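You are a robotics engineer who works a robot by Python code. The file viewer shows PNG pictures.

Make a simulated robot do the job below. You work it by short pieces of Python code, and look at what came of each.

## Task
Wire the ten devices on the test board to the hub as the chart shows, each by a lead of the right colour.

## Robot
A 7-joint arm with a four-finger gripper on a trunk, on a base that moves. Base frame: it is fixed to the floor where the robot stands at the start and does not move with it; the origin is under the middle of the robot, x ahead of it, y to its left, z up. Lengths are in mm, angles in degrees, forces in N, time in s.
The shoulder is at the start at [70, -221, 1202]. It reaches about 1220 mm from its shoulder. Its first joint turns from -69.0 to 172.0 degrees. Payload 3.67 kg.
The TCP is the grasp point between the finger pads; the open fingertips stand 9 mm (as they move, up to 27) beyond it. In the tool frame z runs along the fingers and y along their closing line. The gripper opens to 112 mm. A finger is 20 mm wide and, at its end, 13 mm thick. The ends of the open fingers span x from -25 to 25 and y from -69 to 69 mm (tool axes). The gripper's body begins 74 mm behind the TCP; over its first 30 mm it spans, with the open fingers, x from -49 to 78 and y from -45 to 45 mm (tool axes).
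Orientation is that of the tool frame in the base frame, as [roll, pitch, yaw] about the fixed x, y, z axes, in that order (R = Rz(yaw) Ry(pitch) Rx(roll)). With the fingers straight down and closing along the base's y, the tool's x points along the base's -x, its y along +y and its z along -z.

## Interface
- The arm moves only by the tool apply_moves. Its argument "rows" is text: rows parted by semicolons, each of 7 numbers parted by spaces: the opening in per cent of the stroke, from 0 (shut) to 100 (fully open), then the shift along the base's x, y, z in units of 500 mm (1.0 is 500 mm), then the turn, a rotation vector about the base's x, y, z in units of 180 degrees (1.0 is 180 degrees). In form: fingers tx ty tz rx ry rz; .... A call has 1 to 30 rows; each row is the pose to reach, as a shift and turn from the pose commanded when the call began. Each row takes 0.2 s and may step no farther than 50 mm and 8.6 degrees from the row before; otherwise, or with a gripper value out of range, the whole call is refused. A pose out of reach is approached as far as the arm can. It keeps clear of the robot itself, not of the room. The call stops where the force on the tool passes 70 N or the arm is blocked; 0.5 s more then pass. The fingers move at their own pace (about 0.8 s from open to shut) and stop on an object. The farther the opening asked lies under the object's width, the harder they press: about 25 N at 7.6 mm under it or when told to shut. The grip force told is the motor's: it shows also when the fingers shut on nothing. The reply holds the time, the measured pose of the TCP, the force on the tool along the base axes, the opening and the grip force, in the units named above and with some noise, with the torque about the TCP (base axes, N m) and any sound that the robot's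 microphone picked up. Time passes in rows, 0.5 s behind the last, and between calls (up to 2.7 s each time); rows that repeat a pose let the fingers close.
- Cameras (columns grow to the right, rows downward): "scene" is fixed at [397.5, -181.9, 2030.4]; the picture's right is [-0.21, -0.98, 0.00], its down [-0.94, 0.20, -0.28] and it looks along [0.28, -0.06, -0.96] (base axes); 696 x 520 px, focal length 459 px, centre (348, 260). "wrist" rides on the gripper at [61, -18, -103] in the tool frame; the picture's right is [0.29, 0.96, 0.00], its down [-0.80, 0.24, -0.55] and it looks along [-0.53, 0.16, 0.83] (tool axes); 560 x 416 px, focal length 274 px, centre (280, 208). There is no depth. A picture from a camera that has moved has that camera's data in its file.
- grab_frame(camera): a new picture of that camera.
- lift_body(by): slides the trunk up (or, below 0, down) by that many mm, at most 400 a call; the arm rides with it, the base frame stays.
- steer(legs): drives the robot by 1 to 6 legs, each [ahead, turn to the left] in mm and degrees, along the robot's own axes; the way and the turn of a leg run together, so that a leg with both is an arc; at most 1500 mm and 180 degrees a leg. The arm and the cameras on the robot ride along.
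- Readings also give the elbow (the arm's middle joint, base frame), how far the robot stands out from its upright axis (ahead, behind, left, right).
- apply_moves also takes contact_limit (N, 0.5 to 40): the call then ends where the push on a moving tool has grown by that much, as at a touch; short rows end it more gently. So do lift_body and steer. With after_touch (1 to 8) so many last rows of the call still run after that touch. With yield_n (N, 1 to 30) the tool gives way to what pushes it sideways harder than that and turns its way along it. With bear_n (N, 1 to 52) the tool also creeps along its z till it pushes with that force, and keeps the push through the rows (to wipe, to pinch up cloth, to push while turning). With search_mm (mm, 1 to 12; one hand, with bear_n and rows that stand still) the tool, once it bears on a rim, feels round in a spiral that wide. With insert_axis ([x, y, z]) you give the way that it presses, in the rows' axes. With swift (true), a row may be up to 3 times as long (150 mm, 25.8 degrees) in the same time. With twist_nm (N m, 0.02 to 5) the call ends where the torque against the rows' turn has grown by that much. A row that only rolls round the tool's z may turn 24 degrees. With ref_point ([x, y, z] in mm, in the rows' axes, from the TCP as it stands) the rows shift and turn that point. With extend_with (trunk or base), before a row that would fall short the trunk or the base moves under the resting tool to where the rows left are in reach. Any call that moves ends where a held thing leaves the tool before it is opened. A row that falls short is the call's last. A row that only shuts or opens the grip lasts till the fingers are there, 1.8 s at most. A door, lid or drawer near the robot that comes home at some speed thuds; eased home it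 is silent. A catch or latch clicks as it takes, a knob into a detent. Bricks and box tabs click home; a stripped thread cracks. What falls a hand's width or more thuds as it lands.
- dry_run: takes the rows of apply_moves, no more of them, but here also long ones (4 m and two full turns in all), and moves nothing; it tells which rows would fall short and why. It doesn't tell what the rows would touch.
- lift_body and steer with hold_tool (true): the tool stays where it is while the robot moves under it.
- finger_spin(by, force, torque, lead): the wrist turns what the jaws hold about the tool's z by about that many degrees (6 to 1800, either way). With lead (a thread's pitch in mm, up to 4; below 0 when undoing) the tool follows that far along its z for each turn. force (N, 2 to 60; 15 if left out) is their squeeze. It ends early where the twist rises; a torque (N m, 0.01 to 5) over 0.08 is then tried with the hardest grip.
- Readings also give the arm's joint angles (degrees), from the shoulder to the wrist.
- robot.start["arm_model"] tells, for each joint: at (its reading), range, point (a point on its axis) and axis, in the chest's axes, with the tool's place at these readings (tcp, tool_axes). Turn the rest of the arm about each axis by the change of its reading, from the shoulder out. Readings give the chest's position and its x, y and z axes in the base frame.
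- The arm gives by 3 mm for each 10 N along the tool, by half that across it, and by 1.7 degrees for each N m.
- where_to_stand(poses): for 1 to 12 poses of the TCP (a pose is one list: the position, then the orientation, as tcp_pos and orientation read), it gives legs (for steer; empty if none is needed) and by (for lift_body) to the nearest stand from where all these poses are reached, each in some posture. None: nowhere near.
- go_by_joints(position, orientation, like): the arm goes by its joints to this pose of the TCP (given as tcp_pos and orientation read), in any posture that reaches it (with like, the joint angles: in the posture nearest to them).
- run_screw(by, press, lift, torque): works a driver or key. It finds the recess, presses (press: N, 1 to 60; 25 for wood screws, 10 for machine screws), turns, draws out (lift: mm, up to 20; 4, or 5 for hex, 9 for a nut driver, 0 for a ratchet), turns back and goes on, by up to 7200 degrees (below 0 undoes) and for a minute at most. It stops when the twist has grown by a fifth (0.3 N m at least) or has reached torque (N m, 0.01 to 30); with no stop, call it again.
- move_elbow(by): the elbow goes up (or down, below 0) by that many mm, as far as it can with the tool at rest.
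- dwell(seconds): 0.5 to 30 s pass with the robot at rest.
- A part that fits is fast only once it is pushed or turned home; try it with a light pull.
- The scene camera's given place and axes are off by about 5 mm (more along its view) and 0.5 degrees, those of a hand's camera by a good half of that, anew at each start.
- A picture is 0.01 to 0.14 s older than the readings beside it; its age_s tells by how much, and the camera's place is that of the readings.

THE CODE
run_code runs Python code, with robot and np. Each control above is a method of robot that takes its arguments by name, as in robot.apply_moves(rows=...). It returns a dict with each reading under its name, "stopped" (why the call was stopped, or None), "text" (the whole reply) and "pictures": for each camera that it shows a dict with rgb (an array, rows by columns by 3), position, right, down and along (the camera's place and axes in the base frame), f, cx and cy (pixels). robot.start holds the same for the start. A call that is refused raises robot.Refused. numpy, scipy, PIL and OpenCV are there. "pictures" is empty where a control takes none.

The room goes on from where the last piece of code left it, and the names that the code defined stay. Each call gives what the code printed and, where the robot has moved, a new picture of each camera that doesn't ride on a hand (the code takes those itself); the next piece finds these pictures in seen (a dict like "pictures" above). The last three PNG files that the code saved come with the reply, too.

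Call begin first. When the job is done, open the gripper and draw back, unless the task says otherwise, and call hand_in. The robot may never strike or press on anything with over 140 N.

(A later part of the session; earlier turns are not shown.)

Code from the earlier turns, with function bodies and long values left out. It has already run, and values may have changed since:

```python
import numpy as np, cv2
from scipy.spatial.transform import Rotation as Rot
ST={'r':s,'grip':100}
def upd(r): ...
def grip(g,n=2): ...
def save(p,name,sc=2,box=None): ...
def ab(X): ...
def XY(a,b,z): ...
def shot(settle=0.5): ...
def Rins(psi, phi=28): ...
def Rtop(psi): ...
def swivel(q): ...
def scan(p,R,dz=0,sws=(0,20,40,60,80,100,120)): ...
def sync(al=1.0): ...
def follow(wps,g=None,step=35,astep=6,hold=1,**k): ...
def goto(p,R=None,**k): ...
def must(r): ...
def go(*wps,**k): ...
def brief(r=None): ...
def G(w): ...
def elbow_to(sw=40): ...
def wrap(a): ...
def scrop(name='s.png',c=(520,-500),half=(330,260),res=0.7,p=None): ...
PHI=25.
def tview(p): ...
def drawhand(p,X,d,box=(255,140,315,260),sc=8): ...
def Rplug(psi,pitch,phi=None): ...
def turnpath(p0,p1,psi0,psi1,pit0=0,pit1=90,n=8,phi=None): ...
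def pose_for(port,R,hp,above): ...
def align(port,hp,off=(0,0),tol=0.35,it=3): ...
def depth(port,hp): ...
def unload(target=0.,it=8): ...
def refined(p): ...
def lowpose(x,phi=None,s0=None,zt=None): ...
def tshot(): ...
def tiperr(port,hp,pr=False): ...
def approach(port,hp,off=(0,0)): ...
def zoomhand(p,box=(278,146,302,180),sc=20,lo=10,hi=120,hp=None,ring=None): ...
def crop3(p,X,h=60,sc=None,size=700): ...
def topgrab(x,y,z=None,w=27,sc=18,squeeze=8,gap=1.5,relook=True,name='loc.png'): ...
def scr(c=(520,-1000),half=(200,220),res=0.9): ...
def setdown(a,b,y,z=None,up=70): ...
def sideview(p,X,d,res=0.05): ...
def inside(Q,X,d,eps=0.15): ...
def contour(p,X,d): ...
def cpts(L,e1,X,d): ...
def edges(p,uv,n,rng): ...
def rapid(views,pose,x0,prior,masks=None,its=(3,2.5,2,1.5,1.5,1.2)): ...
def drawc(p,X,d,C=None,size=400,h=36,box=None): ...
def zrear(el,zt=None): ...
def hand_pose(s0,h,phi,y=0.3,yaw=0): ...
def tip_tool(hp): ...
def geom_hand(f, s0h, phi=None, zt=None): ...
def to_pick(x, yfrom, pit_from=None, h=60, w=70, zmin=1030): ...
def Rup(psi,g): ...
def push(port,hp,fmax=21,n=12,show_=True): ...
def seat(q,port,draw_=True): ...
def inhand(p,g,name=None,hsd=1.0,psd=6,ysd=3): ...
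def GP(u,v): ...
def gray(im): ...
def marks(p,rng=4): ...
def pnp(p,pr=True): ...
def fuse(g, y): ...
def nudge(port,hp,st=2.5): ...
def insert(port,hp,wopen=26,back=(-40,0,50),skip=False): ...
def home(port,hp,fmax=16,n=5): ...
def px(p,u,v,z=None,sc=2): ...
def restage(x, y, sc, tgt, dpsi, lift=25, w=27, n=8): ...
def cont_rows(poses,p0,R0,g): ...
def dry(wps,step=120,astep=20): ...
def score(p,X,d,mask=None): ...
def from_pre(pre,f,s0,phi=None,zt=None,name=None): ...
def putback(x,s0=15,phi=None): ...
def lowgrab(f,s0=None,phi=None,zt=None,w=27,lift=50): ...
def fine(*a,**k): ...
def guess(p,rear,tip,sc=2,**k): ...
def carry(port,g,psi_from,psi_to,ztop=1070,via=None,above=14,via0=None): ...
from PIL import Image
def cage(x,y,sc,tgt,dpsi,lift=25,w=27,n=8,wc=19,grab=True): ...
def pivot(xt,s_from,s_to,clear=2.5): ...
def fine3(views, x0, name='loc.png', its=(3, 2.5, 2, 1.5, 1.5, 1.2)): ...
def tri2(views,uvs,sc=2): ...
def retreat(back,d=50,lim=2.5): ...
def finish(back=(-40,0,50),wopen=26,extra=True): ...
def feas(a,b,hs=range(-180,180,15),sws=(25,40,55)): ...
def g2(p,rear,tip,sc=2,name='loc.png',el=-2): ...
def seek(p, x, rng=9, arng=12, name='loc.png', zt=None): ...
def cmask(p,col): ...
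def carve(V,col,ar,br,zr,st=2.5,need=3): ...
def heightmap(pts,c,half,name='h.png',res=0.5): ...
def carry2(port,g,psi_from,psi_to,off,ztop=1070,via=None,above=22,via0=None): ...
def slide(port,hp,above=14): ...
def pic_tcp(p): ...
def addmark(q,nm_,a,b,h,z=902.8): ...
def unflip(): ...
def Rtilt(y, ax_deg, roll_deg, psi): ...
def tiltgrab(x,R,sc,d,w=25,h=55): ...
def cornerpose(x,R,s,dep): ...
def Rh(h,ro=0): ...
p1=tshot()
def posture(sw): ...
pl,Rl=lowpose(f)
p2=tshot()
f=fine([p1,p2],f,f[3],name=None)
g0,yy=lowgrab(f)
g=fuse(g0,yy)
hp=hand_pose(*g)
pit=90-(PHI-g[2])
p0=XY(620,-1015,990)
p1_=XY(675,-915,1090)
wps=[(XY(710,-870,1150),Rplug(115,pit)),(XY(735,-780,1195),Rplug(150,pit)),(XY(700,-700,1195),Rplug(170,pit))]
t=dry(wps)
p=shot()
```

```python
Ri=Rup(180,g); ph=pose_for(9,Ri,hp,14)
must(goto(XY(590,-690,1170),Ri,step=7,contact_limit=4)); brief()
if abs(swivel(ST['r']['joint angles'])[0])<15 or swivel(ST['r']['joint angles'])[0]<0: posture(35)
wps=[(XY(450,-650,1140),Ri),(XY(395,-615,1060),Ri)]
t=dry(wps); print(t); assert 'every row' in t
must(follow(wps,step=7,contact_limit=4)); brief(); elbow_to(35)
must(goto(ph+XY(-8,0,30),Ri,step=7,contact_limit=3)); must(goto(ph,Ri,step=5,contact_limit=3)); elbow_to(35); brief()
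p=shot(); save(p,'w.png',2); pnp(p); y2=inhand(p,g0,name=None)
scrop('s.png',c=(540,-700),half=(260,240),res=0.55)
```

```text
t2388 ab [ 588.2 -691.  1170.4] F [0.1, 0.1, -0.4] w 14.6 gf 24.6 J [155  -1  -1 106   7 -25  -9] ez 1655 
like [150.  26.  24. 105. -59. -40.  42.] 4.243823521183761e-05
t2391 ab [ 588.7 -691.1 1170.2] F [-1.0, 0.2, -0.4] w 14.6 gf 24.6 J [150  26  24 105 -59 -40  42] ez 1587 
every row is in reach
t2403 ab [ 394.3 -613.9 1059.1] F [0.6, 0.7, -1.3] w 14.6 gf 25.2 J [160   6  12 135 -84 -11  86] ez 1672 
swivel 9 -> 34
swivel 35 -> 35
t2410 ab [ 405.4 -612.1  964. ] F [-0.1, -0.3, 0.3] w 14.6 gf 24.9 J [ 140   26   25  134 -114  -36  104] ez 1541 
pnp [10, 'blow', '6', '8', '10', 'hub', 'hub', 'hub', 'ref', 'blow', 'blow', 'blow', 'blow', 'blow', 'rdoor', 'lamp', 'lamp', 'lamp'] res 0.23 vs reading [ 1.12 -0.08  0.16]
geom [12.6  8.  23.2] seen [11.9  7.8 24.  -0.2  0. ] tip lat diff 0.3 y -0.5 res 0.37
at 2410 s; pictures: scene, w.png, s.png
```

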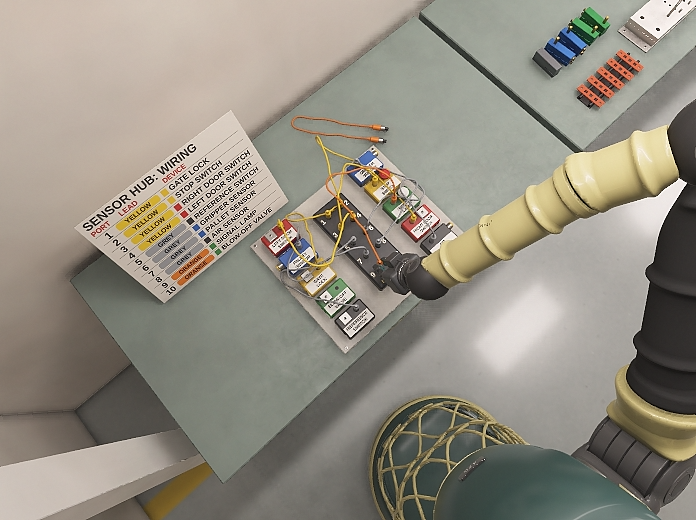

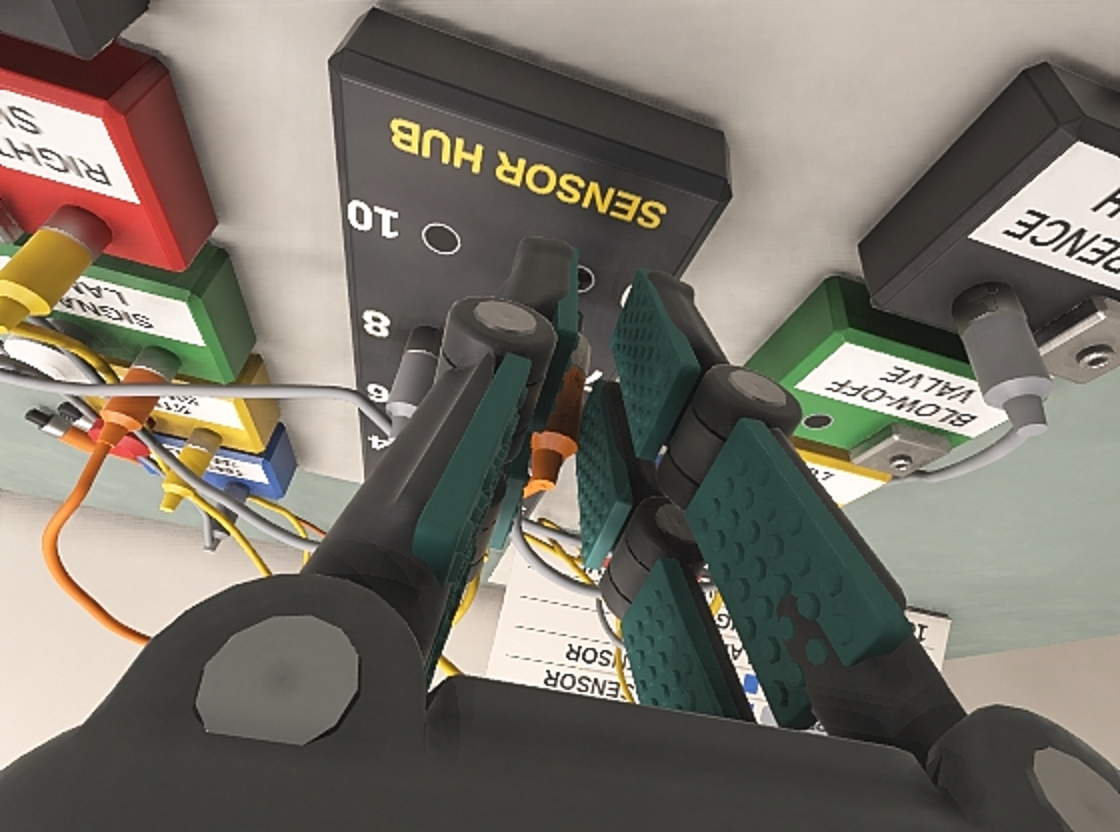

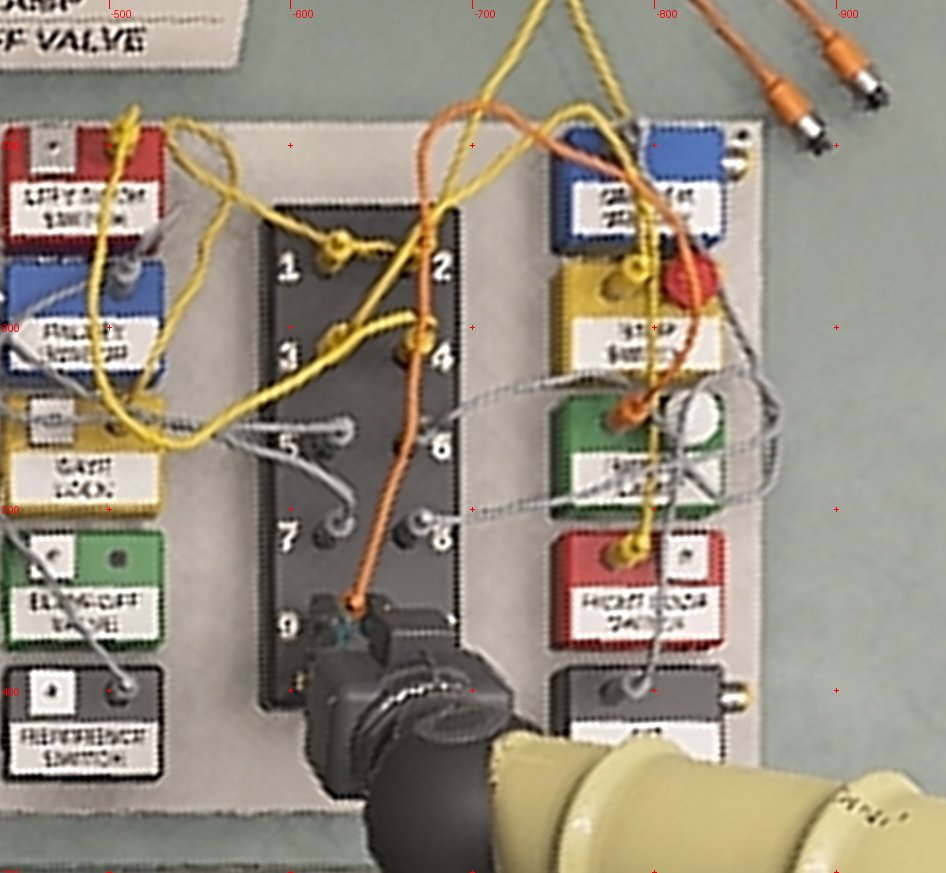

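```python
ok=insert(9,hp,back=(-15,-10,65)); print(ok)
p=shot(); save(p,'w.png',2)
scrop('s.png',c=(620,-700),half=(340,340),res=0.7)
```

```text
pnp [10, 'blow', '6', '8', '10', 'hub', 'hub', 'hub', 'ref', 'blow', 'blow', 'blow', 'blow', 'blow', 'rdoor', 'lamp', 'lamp', 'lamp'] res 0.20 vs reading [ 1.06 -0.04  0.19]
hover err [ 0.88 -0.27 15.21] 18
low err [-0.08  0.6   5.35] 15
touch at [ 0.07 -0.25 -1.95] 14 F [-0.58  0.19  0.5 ] stopped
nudge F [ 1.7 -0.8  2.8] tip [-0.  -0.2 -2.2] 15
ON THE RIM?
False
at 2421 s; pictures: scene, rim.png, w.png, s.png
```

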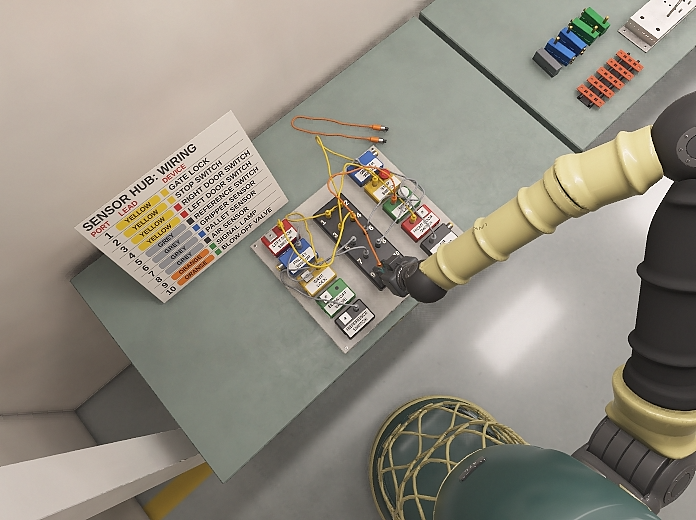

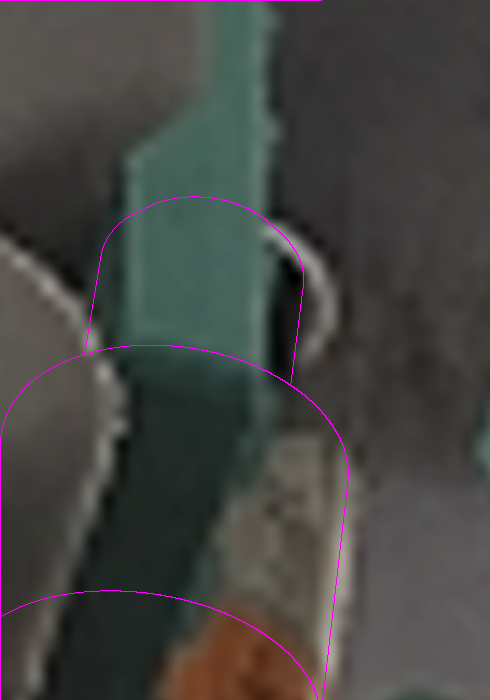

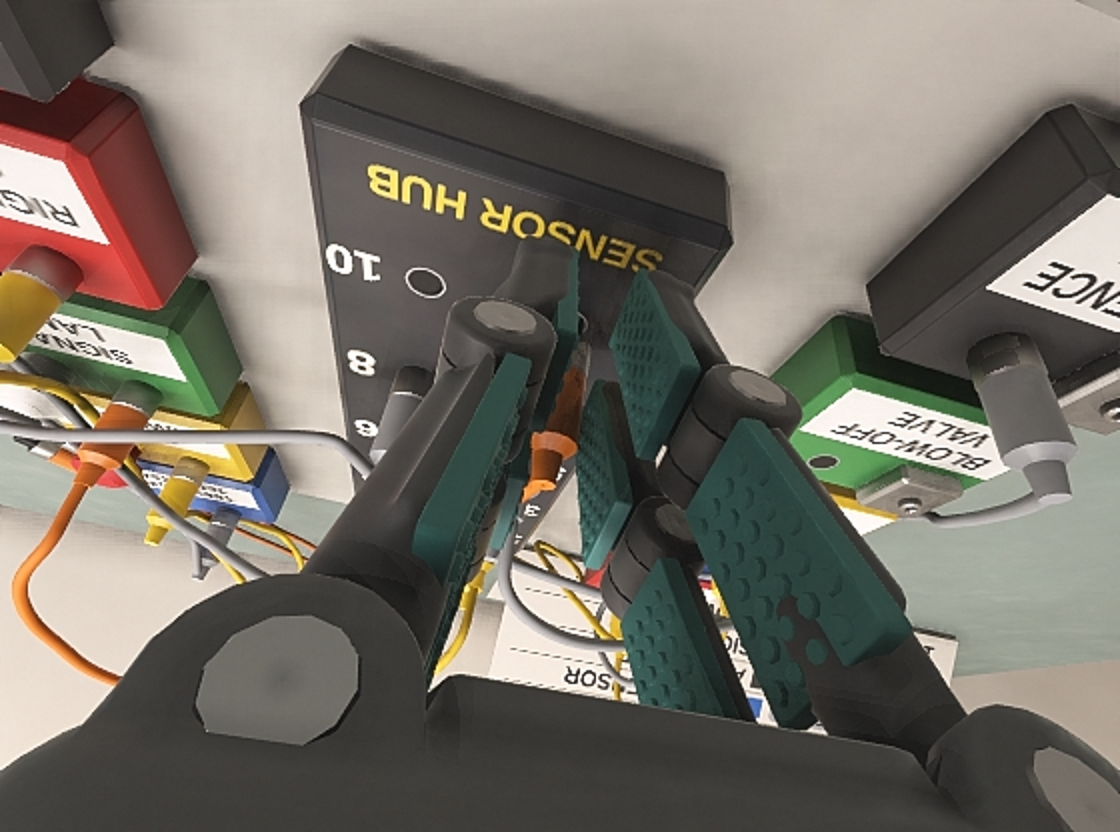

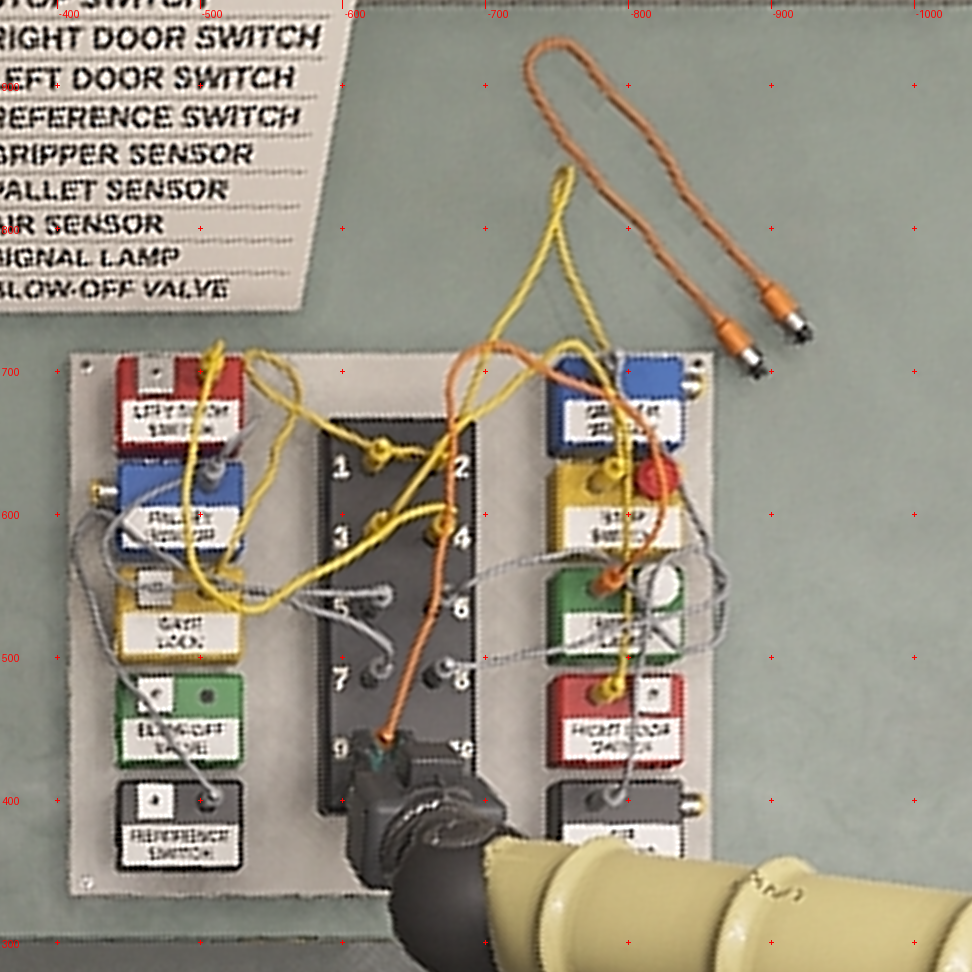

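```python
d,F=nudge(9,hp,2.5); d2,F2=nudge(9,hp,2.5)
if d2[2]<-3.0 and F2[2]<7.5:
    ok=insert(9,hp,back=(-15,-10,65),skip=True); print(ok)
else: unload(0,3); print('still high')
p=shot(); save(p,'w.png',2)
```

```text
nudge F [-0.2 -0.4  3.9] tip [ 0.  -0.2 -3.1] 14
nudge F [-0.5 -0.5  6. ] tip [ 0.2 -0.2 -5. ] 5
  0 F [ 0.1  0.3 11.2] tip [-0.3 -0.2 -6.1] 4 
  >> heard: snap
  1 F [-1.1 -1.5  8.3] tip [-0.1 -0.2 -9.7] 12 
  home F [-3.1 -0.8 10.8] tip [  0.   -0.2 -10.6] 12 
  home F [-3.3 -0.7 15.6] tip [ -0.   -0.2 -10.4] 4 
pull -2.5 gave 0.8
t2445 ab [ 368.4 -621.8 1047.7] F [-0.6, -0.8, 0.1] w 25.9 gf 0.1 J [153  27  24 138 -98 -34  92] ez 1603 
True
at 2445 s; pictures: scene, w.png
```

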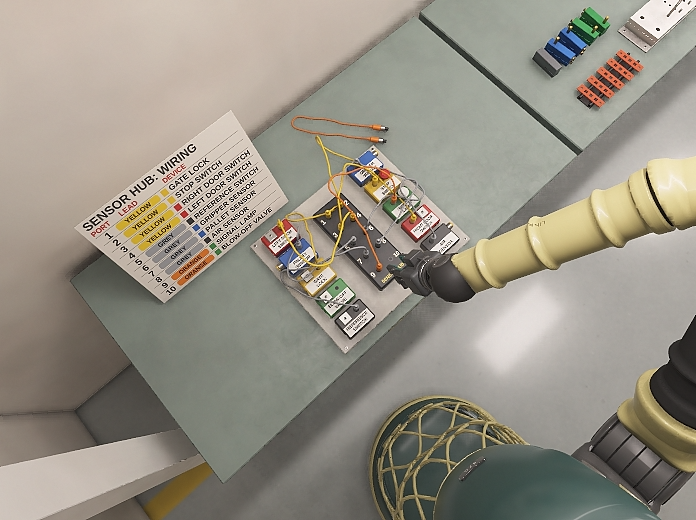

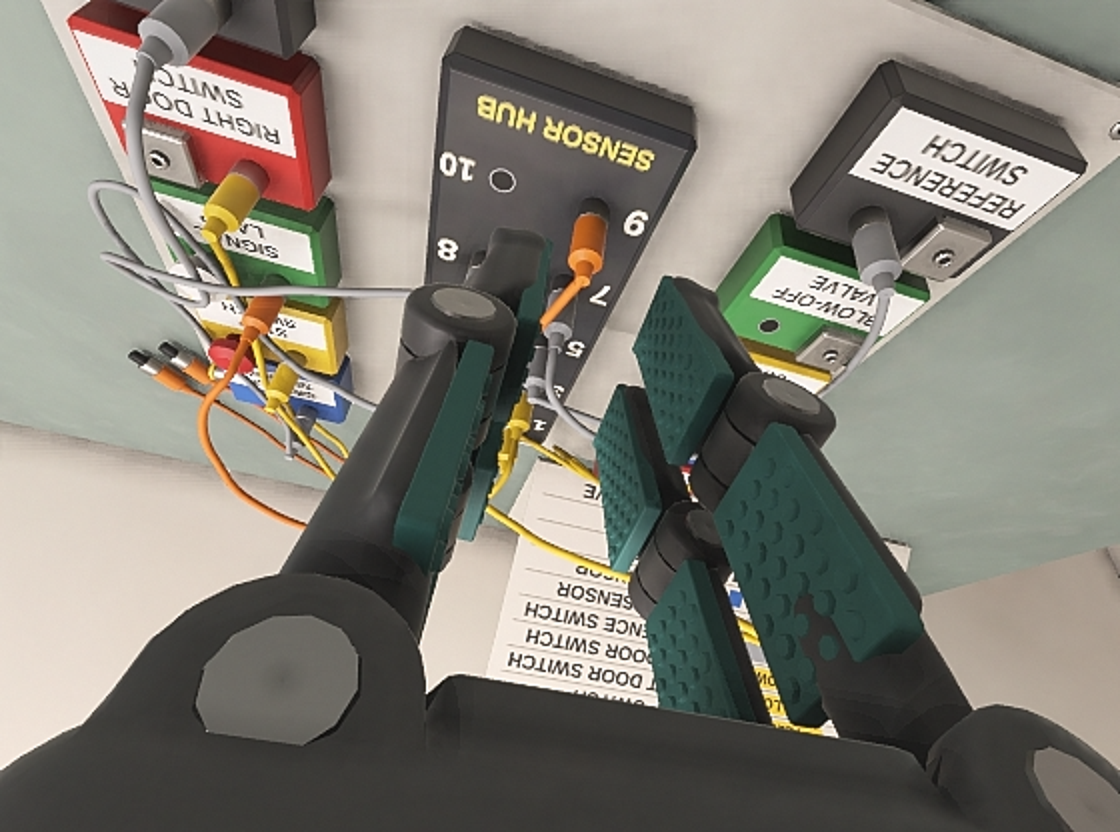

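```python
go((XY(360,-640,1150),ST['cR']),step=15); grip(100)
go((XY(520,-930,1160),Rtop(20)),(XY(735,-925,1030),Rins(35,8)),step=25); unflip(); elbow_to(30); brief()
p1=tshot(); save(p1,'w.png',2); f=seek(p1,(760,-897,-143),rng=12,arng=12)
```

```text
swivel 50 -> 32
t2455 ab [ 735.  -926.2 1027.6] F [-0.3, 0.6, -0.4] w 112.2 gf 0.0 J [122  28  20  60 -30 -60 -38] ez 1406 
fine a,b,psi,el,z [ 757.6 -894.2 -141.4    0.5  869.5] dz -0.3 score 0.78
at 2456 s; pictures: scene, w.png, loc.png
```

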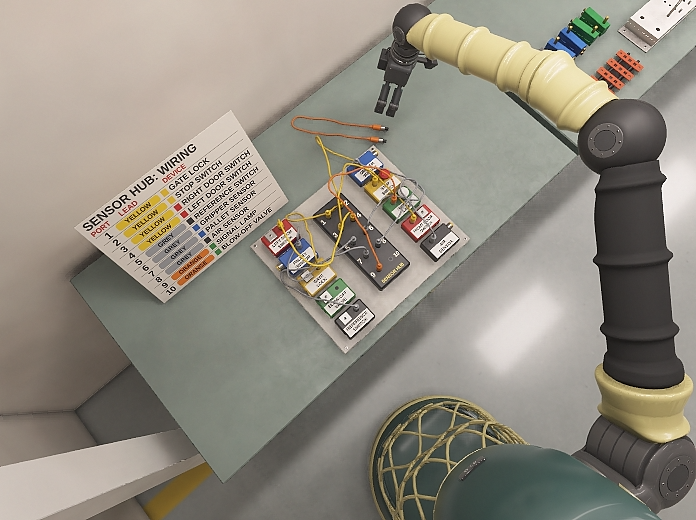

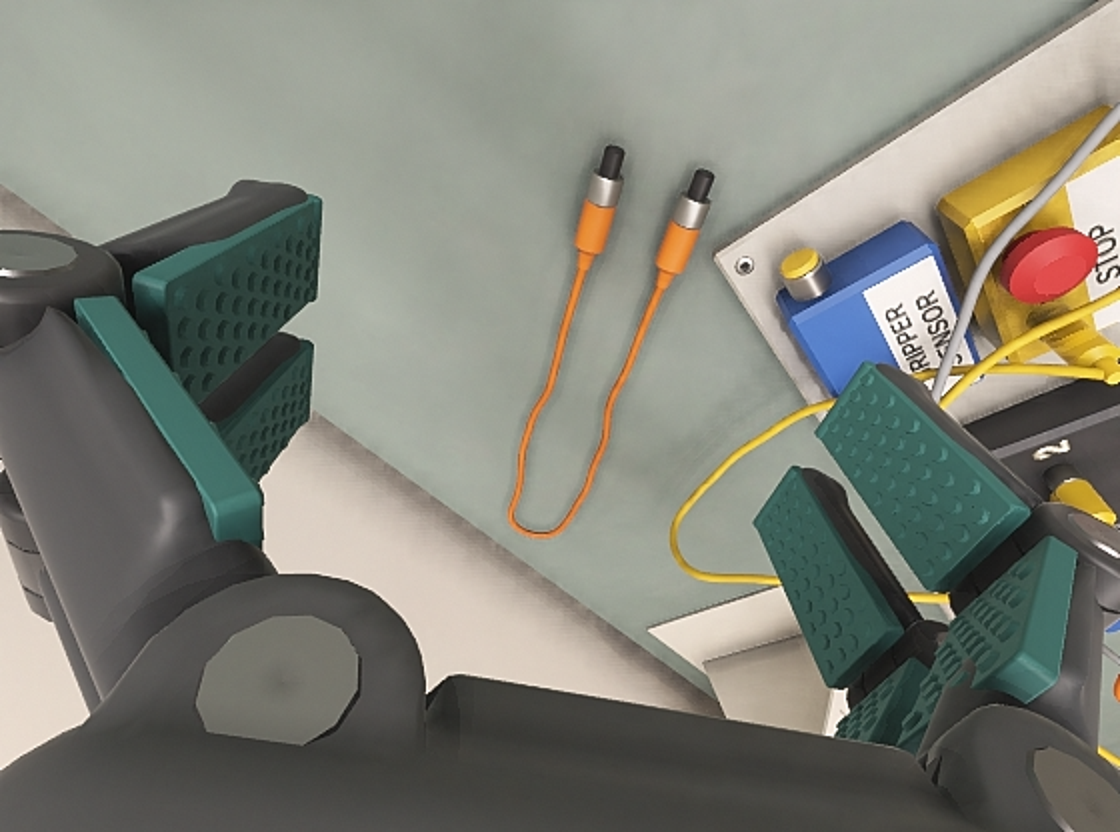

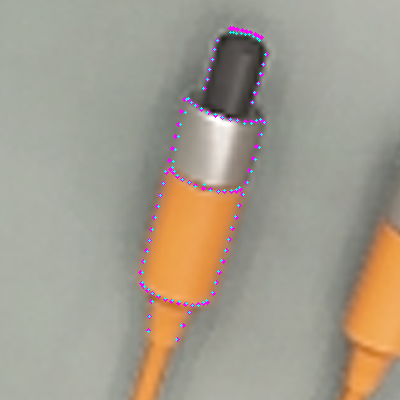

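```python
y=f[2]+180
topgrab(f[:3],y,relook=False,sc=20,w=25)
go((ST['cp']+[0,0,30],Rtop(y)),step=8)
go((XY(700,-1010,960),Rtop(55)),(XY(620,-1120,1040),Rtop(70)),step=10,astep=4); brief()
r=upd(robot.lift_body(by=150)); sync(); brief()
s1=scr((700,-950),(300,270),0.9)
go((XY(590,-1100,1320),Rtop(72)),(XY(520,-1060,1450),Rtop(75)),step=9); brief()
upd(robot.dwell(seconds=3))
p=shot(); save(p,'w.png',2); Image.fromarray(s1).save('s.png')
```

```text
t2462 ab [ 740.9 -906.   888.9] F [-0.9, -0.5, 0.2] w 14.9 gf 20.0 J [109  23  19  54 -30 -60 -42] ez 1326 
t2469 ab [  620.5 -1121.4  1040.7] F [0.5, -0.3, -0.2] w 15.2 gf 21.0 J [126  42  18  61 -42 -70 -81] ez 1408 
t2472 ab [  620.5 -1122.3  1190.6] F [-0.2, -0.3, 0.3] w 15.2 gf 20.1 J [126  42  18  61 -42 -70 -81] ez 1553 
t2481 ab [  519.9 -1058.1  1450.9] F [0.3, -0.1, 0.1] w 15.0 gf 20.7 J [154  42  14  74 -43 -85 -79] ez 1687
at 2485 s; pictures: scene, w.png, s.png
```

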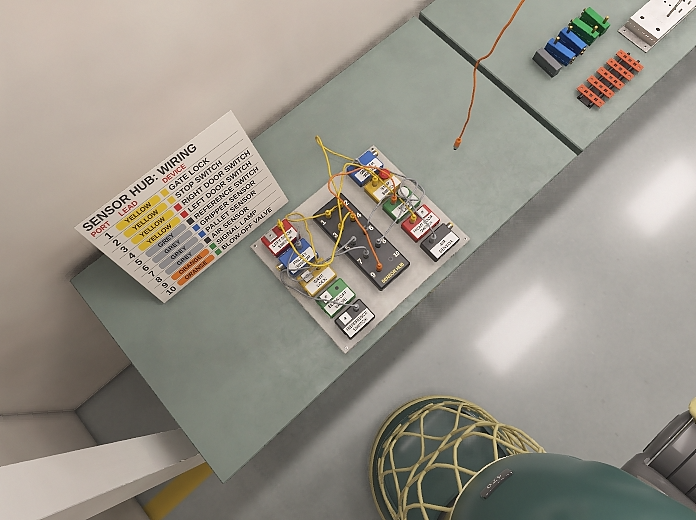

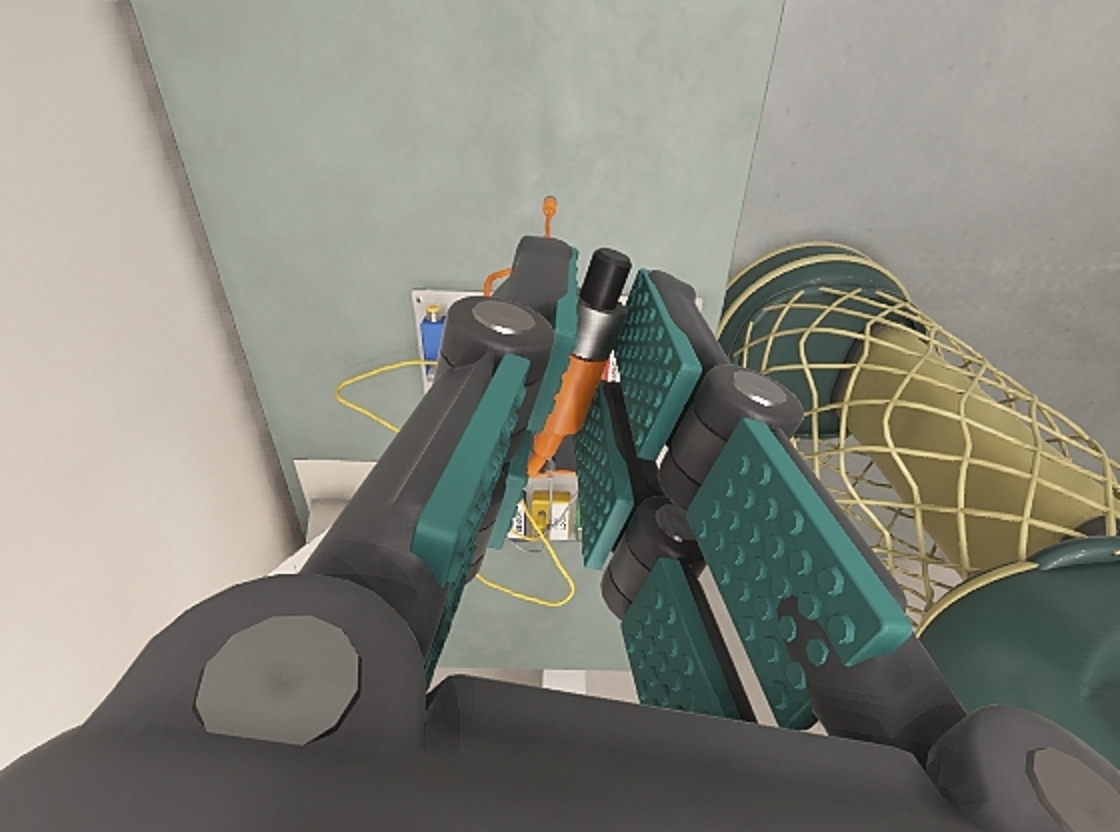

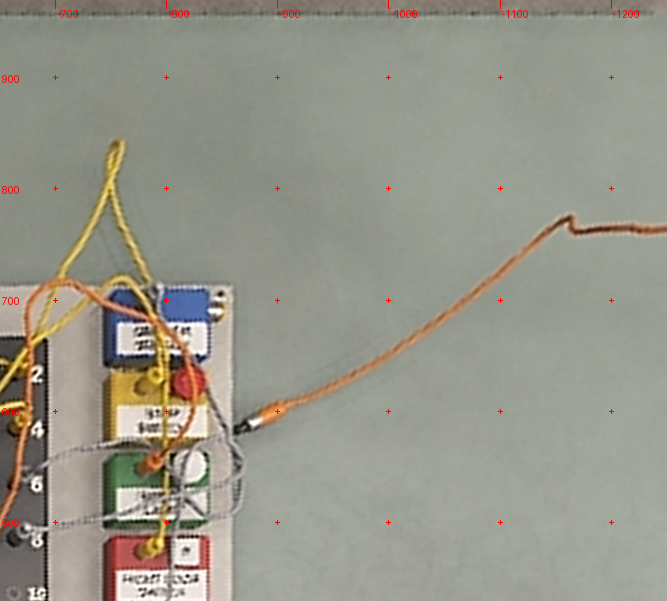

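```python
wps=[(XY(440,-1040,1485),Rtop(78)),(XY(320,-980,1490),Rtop(85)),(XY(275,-820,1490),Rtop(88)),(XY(275,-430,1490),Rtop(88)),(XY(370,-260,1475),Rtop(70))]
go(*wps,step=11); brief()
go((XY(450,-140,1440),Rtop(-5)),step=9,astep=3); upd(robot.dwell(seconds=4))
go((XY(450,-140,1350),Rtop(-5)),step=7)
r=upd(robot.lift_body(by=-150,hold_tool=True)); sync(); brief()
go((XY(440,-200,1150),Rtop(-12)),(XY(430,-270,1000),Rtop(-15)),(XY(425,-300,945),Rtop(-15)),step=9); brief()
elbow_to(35)
p=shot(); save(p,'w.png',2)
scrop('s.png',c=(520,-280),half=(280,240),res=0.7)
```

```text
t2508 ab [ 370.5 -258.8 1474.6] F [-0.5, 0.6, -0.9] w 15.0 gf 20.7 J [147   5  64  94 -32 -77  -6] ez 1774 
t2525 ab [ 449.6 -139.6 1349.2] F [0.2, -0.9, -0.4] w 15.1 gf 20.2 J [145 -12  58  68 -23 -83  60] ez 1600 
t2536 ab [ 425.3 -299.3  944.1] F [0.1, 0.3, 1.1] w 14.9 gf 20.7 J [134 -10  37 105 -34 -37  74] ez 1532 
swivel 19 -> 35
at 2538 s; pictures: scene, w.png, s.png
```

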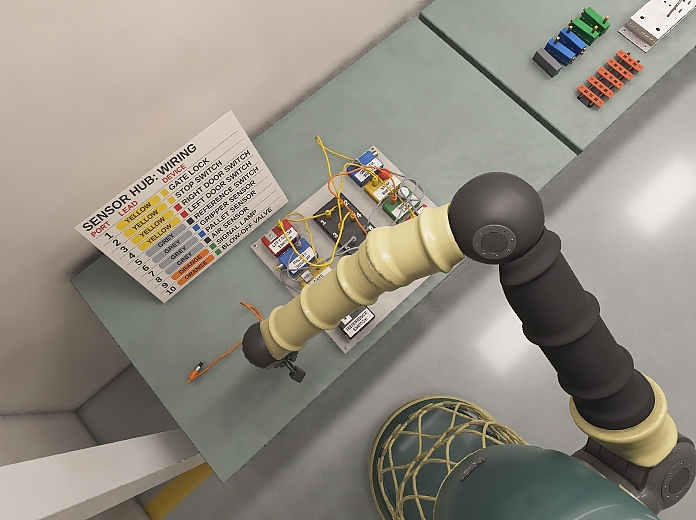

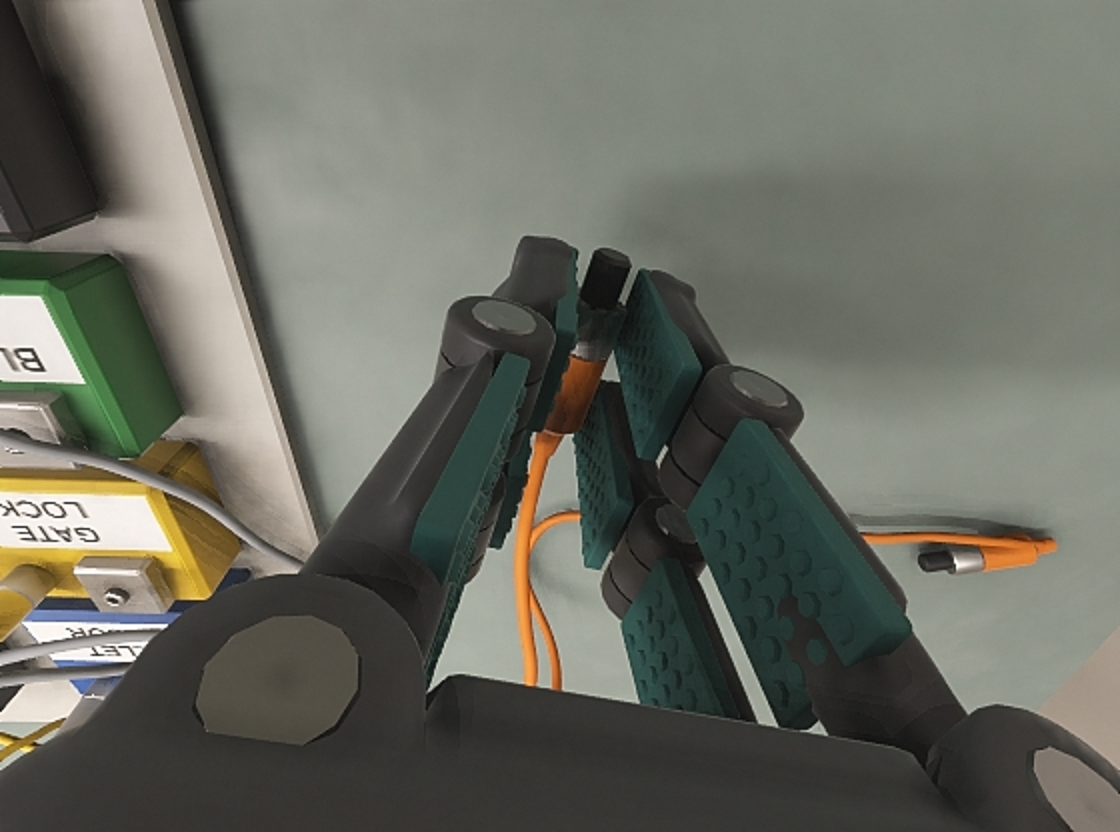

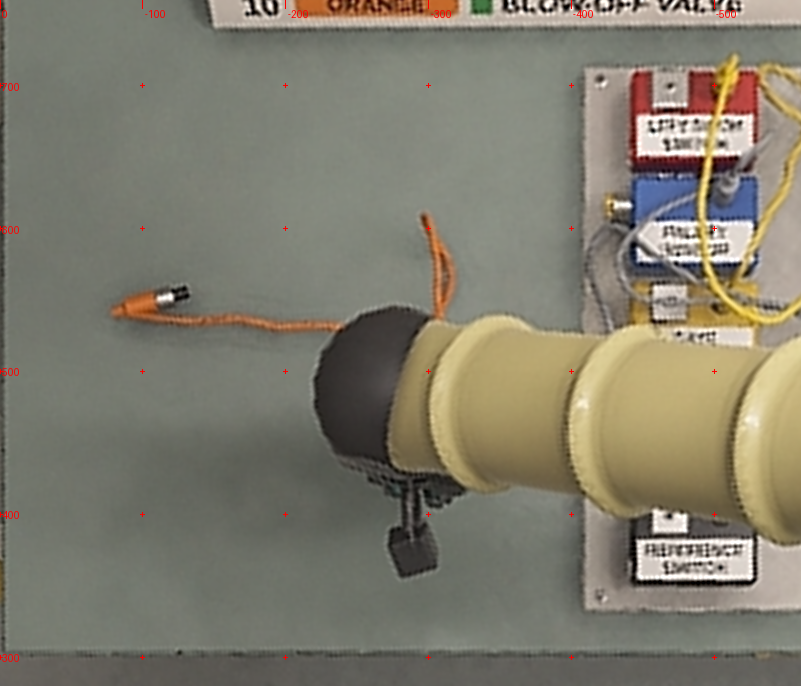

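```python
setdown(415,-300,-10)
go((XY(440,-300,1010),Rtop(-10)),g=100)
p1=tshot(); save(p1,'w.png',2)
f=seek(p1,(436,-302,175),rng=12,arng=24)
```

```text
t2540 ab [ 415.2 -301.7  889.6] F [-0.1, -0.6, 0.2] w 14.9 gf 20.4 J [123  -3  44 106 -59 -42  87] ez 1457 
fine a,b,psi,el,z [ 441.1 -286.1  217.8  -18.2  881.3] dz -0.0 score 0.25
at 2544 s; pictures: scene, w.png, loc.png
```

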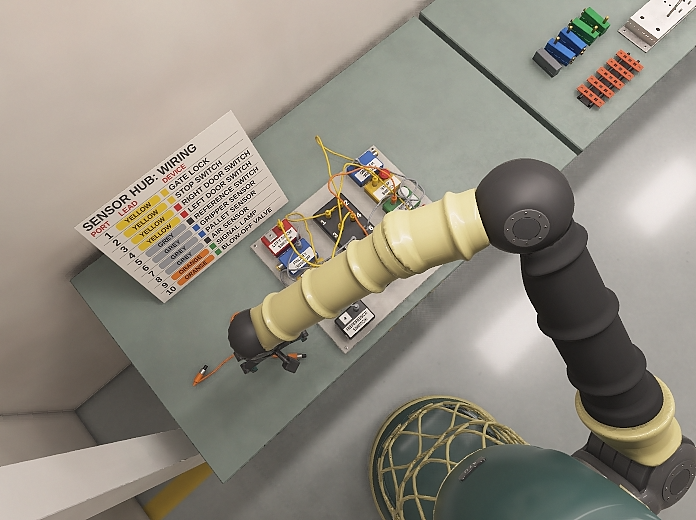

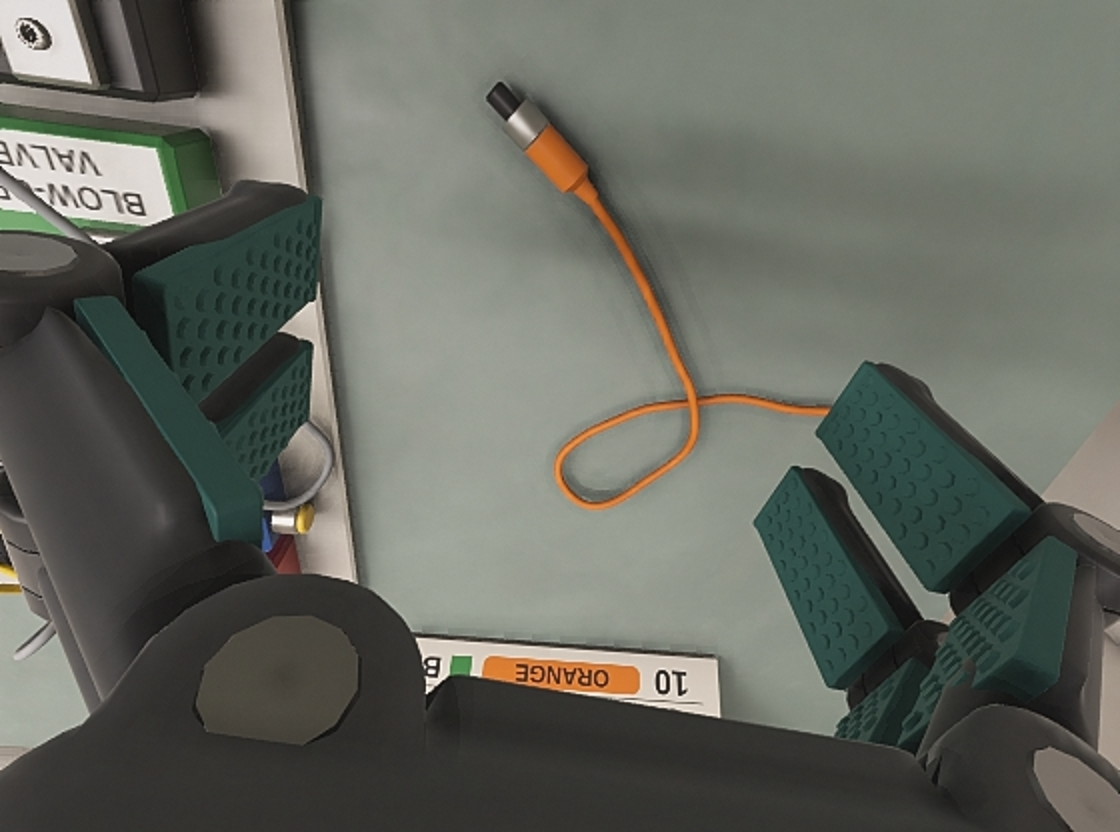

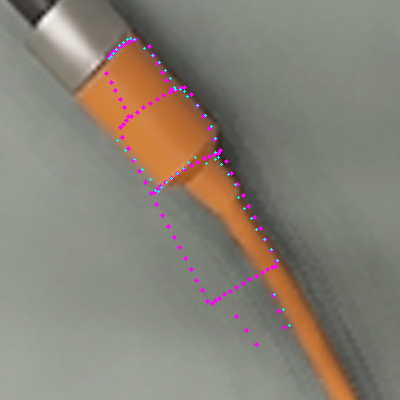

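```python
import inspect
brief()
ps=scrop('s.png',c=(540,-400),half=(300,420),res=0.7)
p1=tshot(); save(p1['rgb'],'w.png',2)
f=g2(p1,(577,182),(496,88)); print(f)
```

```text
t2544 ab [ 440.5 -299.5 1009.5] F [-0.5, -0.3, 0.0] w 112.3 gf 0.1 J [128   2  51 103 -51 -53  80] ez 1504 
fine a,b,psi,el,z [ 422.5 -298.2 -128.1    0.   869.8] dz -0.1 score 0.74
[ 422.48 -298.24 -128.06    0.    869.8 ]
at 2544 s; pictures: scene, s.png, w.png, loc.png
```

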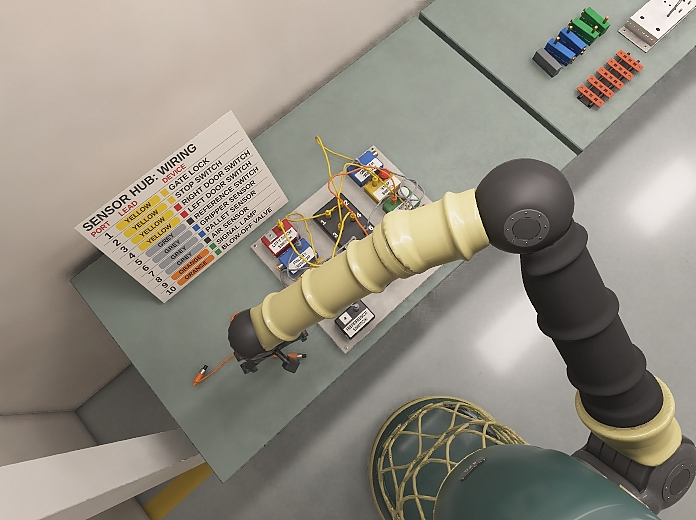

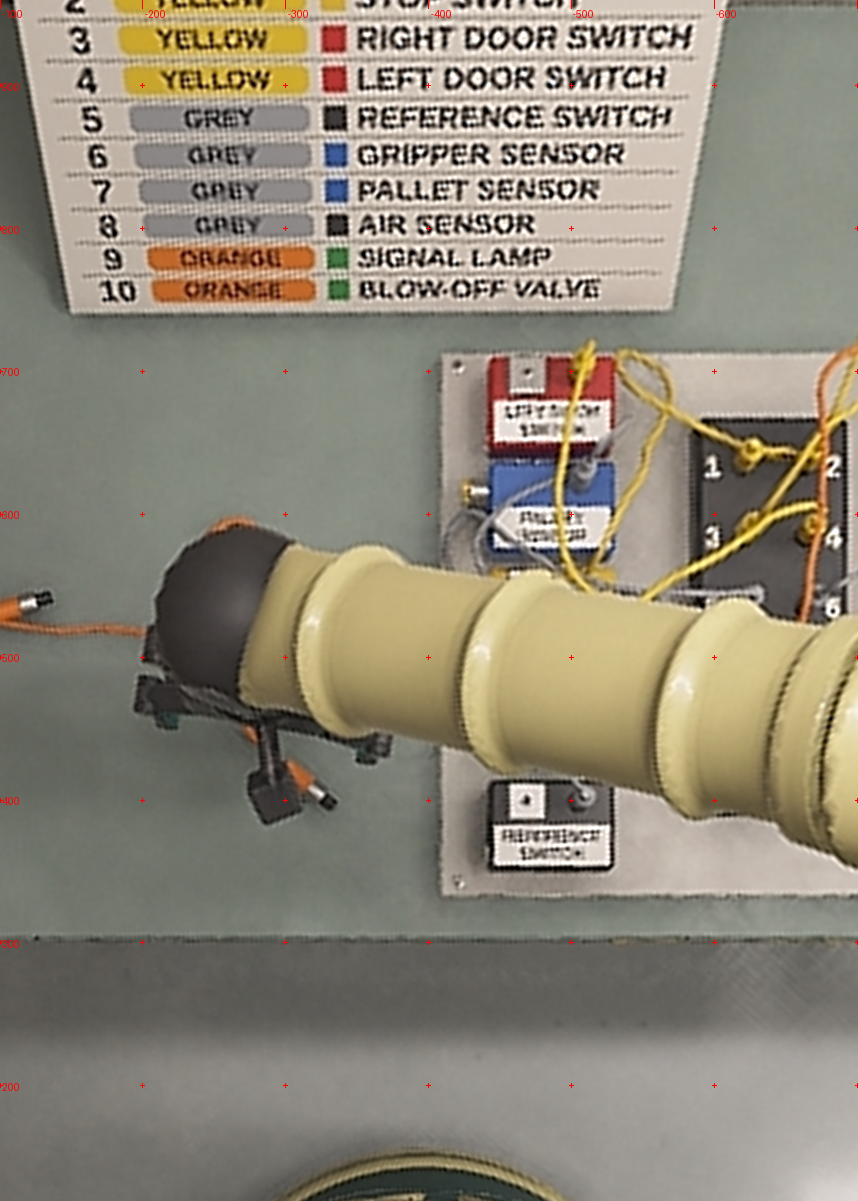

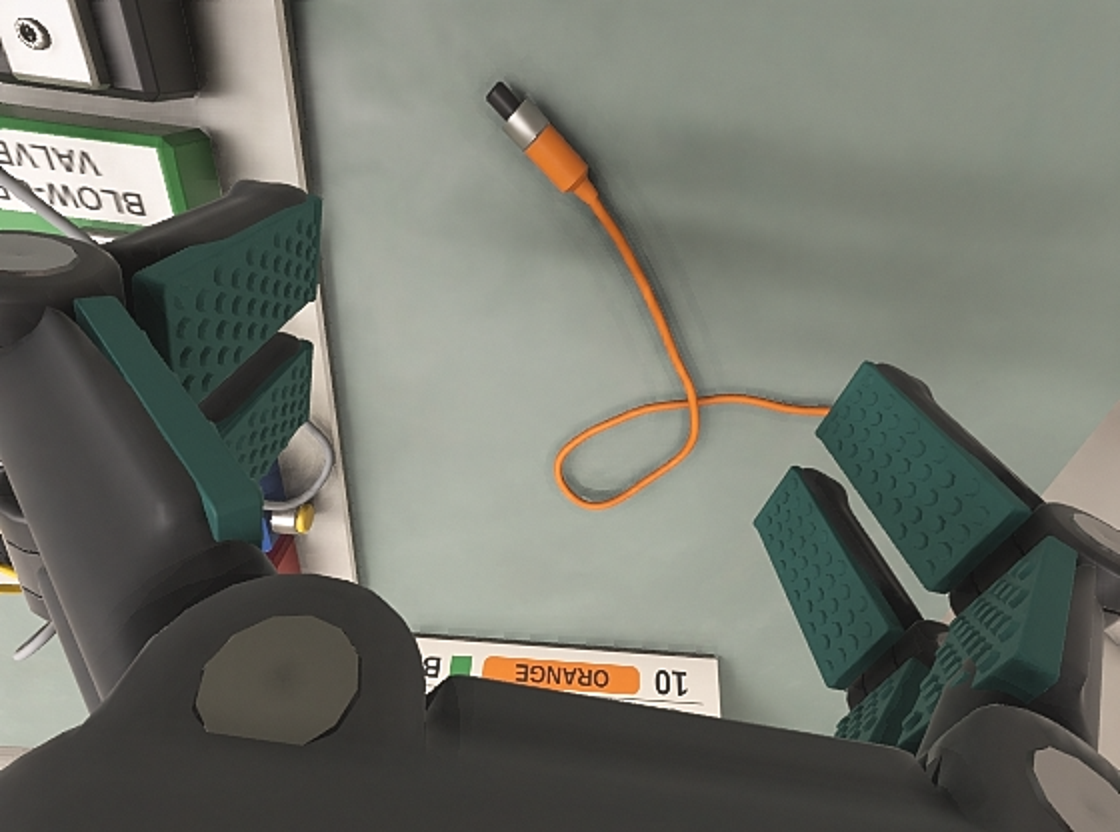

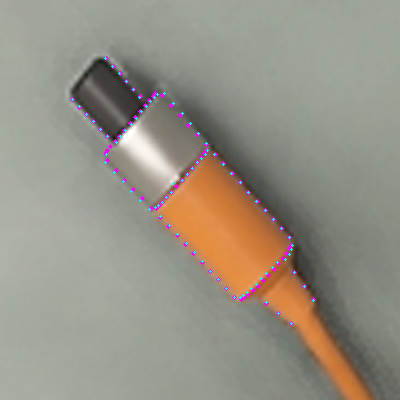

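```python
f=np.array(f); f[2]=f[2]%360
print(f, PHI)
print(dry([(XY(430,-300,1010),Rtop(20)),(XY(415,-310,1000),Rtop(52)),(XY(412,-312,880),Rtop(52)),(XY(415,-230,905),Rtop(-15))]))
pl,Rl=lowpose([430,-235,165]); print(ab(pl))
```

```text
[ 422.48 -298.24  231.94    0.    869.8 ] 25.0
every row is in reach
[ 430.76 -235.2   894.58]
at 2544 s; pictures: scene
```

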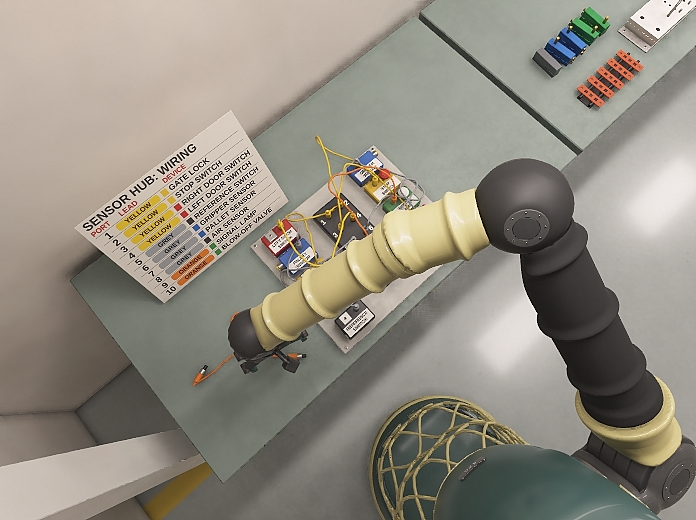

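```python
def lowdry(x):
    pl,Rl=lowpose(x); p0=XY(x[0],x[1],1030); p1=pl+[0,0,150]
    wps=[(p0,Rtop(x[2]-180))]+[(p0+(p1-p0)*t,Rplug(x[2],(90-PHI)*min(1,(1-t)*1.4))) for t in np.linspace(0,1,5)[1:]]+[(pl,Rl)]
    return dry(wps)
for x in [(430,-235,165),(440,-245,165),(440,-245,175),(440,-245,155)]:
    print(x,lowdry(x)[:200])
```

```text
(430, -235, 165) every row is in reach
(440, -245, 165) every row is in reach
(440, -245, 175) every row is in reach
(440, -245, 155) every row is in reach
at 2544 s; pictures: scene
```

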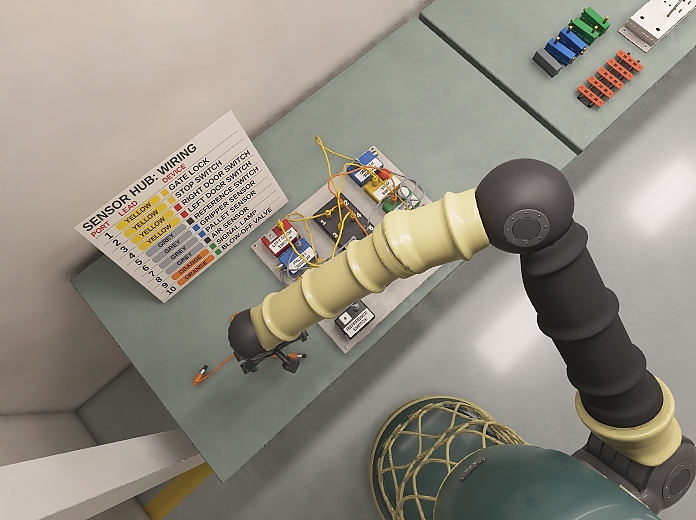

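```python
go((XY(425,-305,1000),Rtop(20)),(XY(415,-310,980),Rtop(f[2]-180)),g=G(40))
xt,y=restage(f,f[2]-180,18,(420,-228),-70)
go((XY(440,-235,1010),Rtop(-15)),g=100)
p1=tshot(); save(p1['rgb'],'w.png',2); brief()
f=seek(p1,xt,rng=12,arng=24); print(f)
```

```text
t2552 ab [ 411.  -313.8  888.2] F [0.5, 0.0, 0.7] w 14.9 gf 17.6 J [115   5  53 107 -71 -51  32] ez 1399 
t2560 ab [ 403.9 -222.9  890.2] F [-0.7, 0.2, 0.0] w 14.9 gf 17.3 J [121 -10  48 100 -56 -44  97] ez 1439 
t2563 ab [ 440.1 -235.7 1010.5] F [0.3, 0.0, -0.1] w 111.9 gf 0.0 J [126  -3  54  97 -51 -56  88] ez 1484 
fine a,b,psi,el,z [ 420.8 -218.5  188.4    1.4  869.8] dz -0.0 score 0.66
[ 420.81 -218.48  188.38    1.44  869.8 ]
at 2563 s; pictures: scene, w.png, loc.png
```

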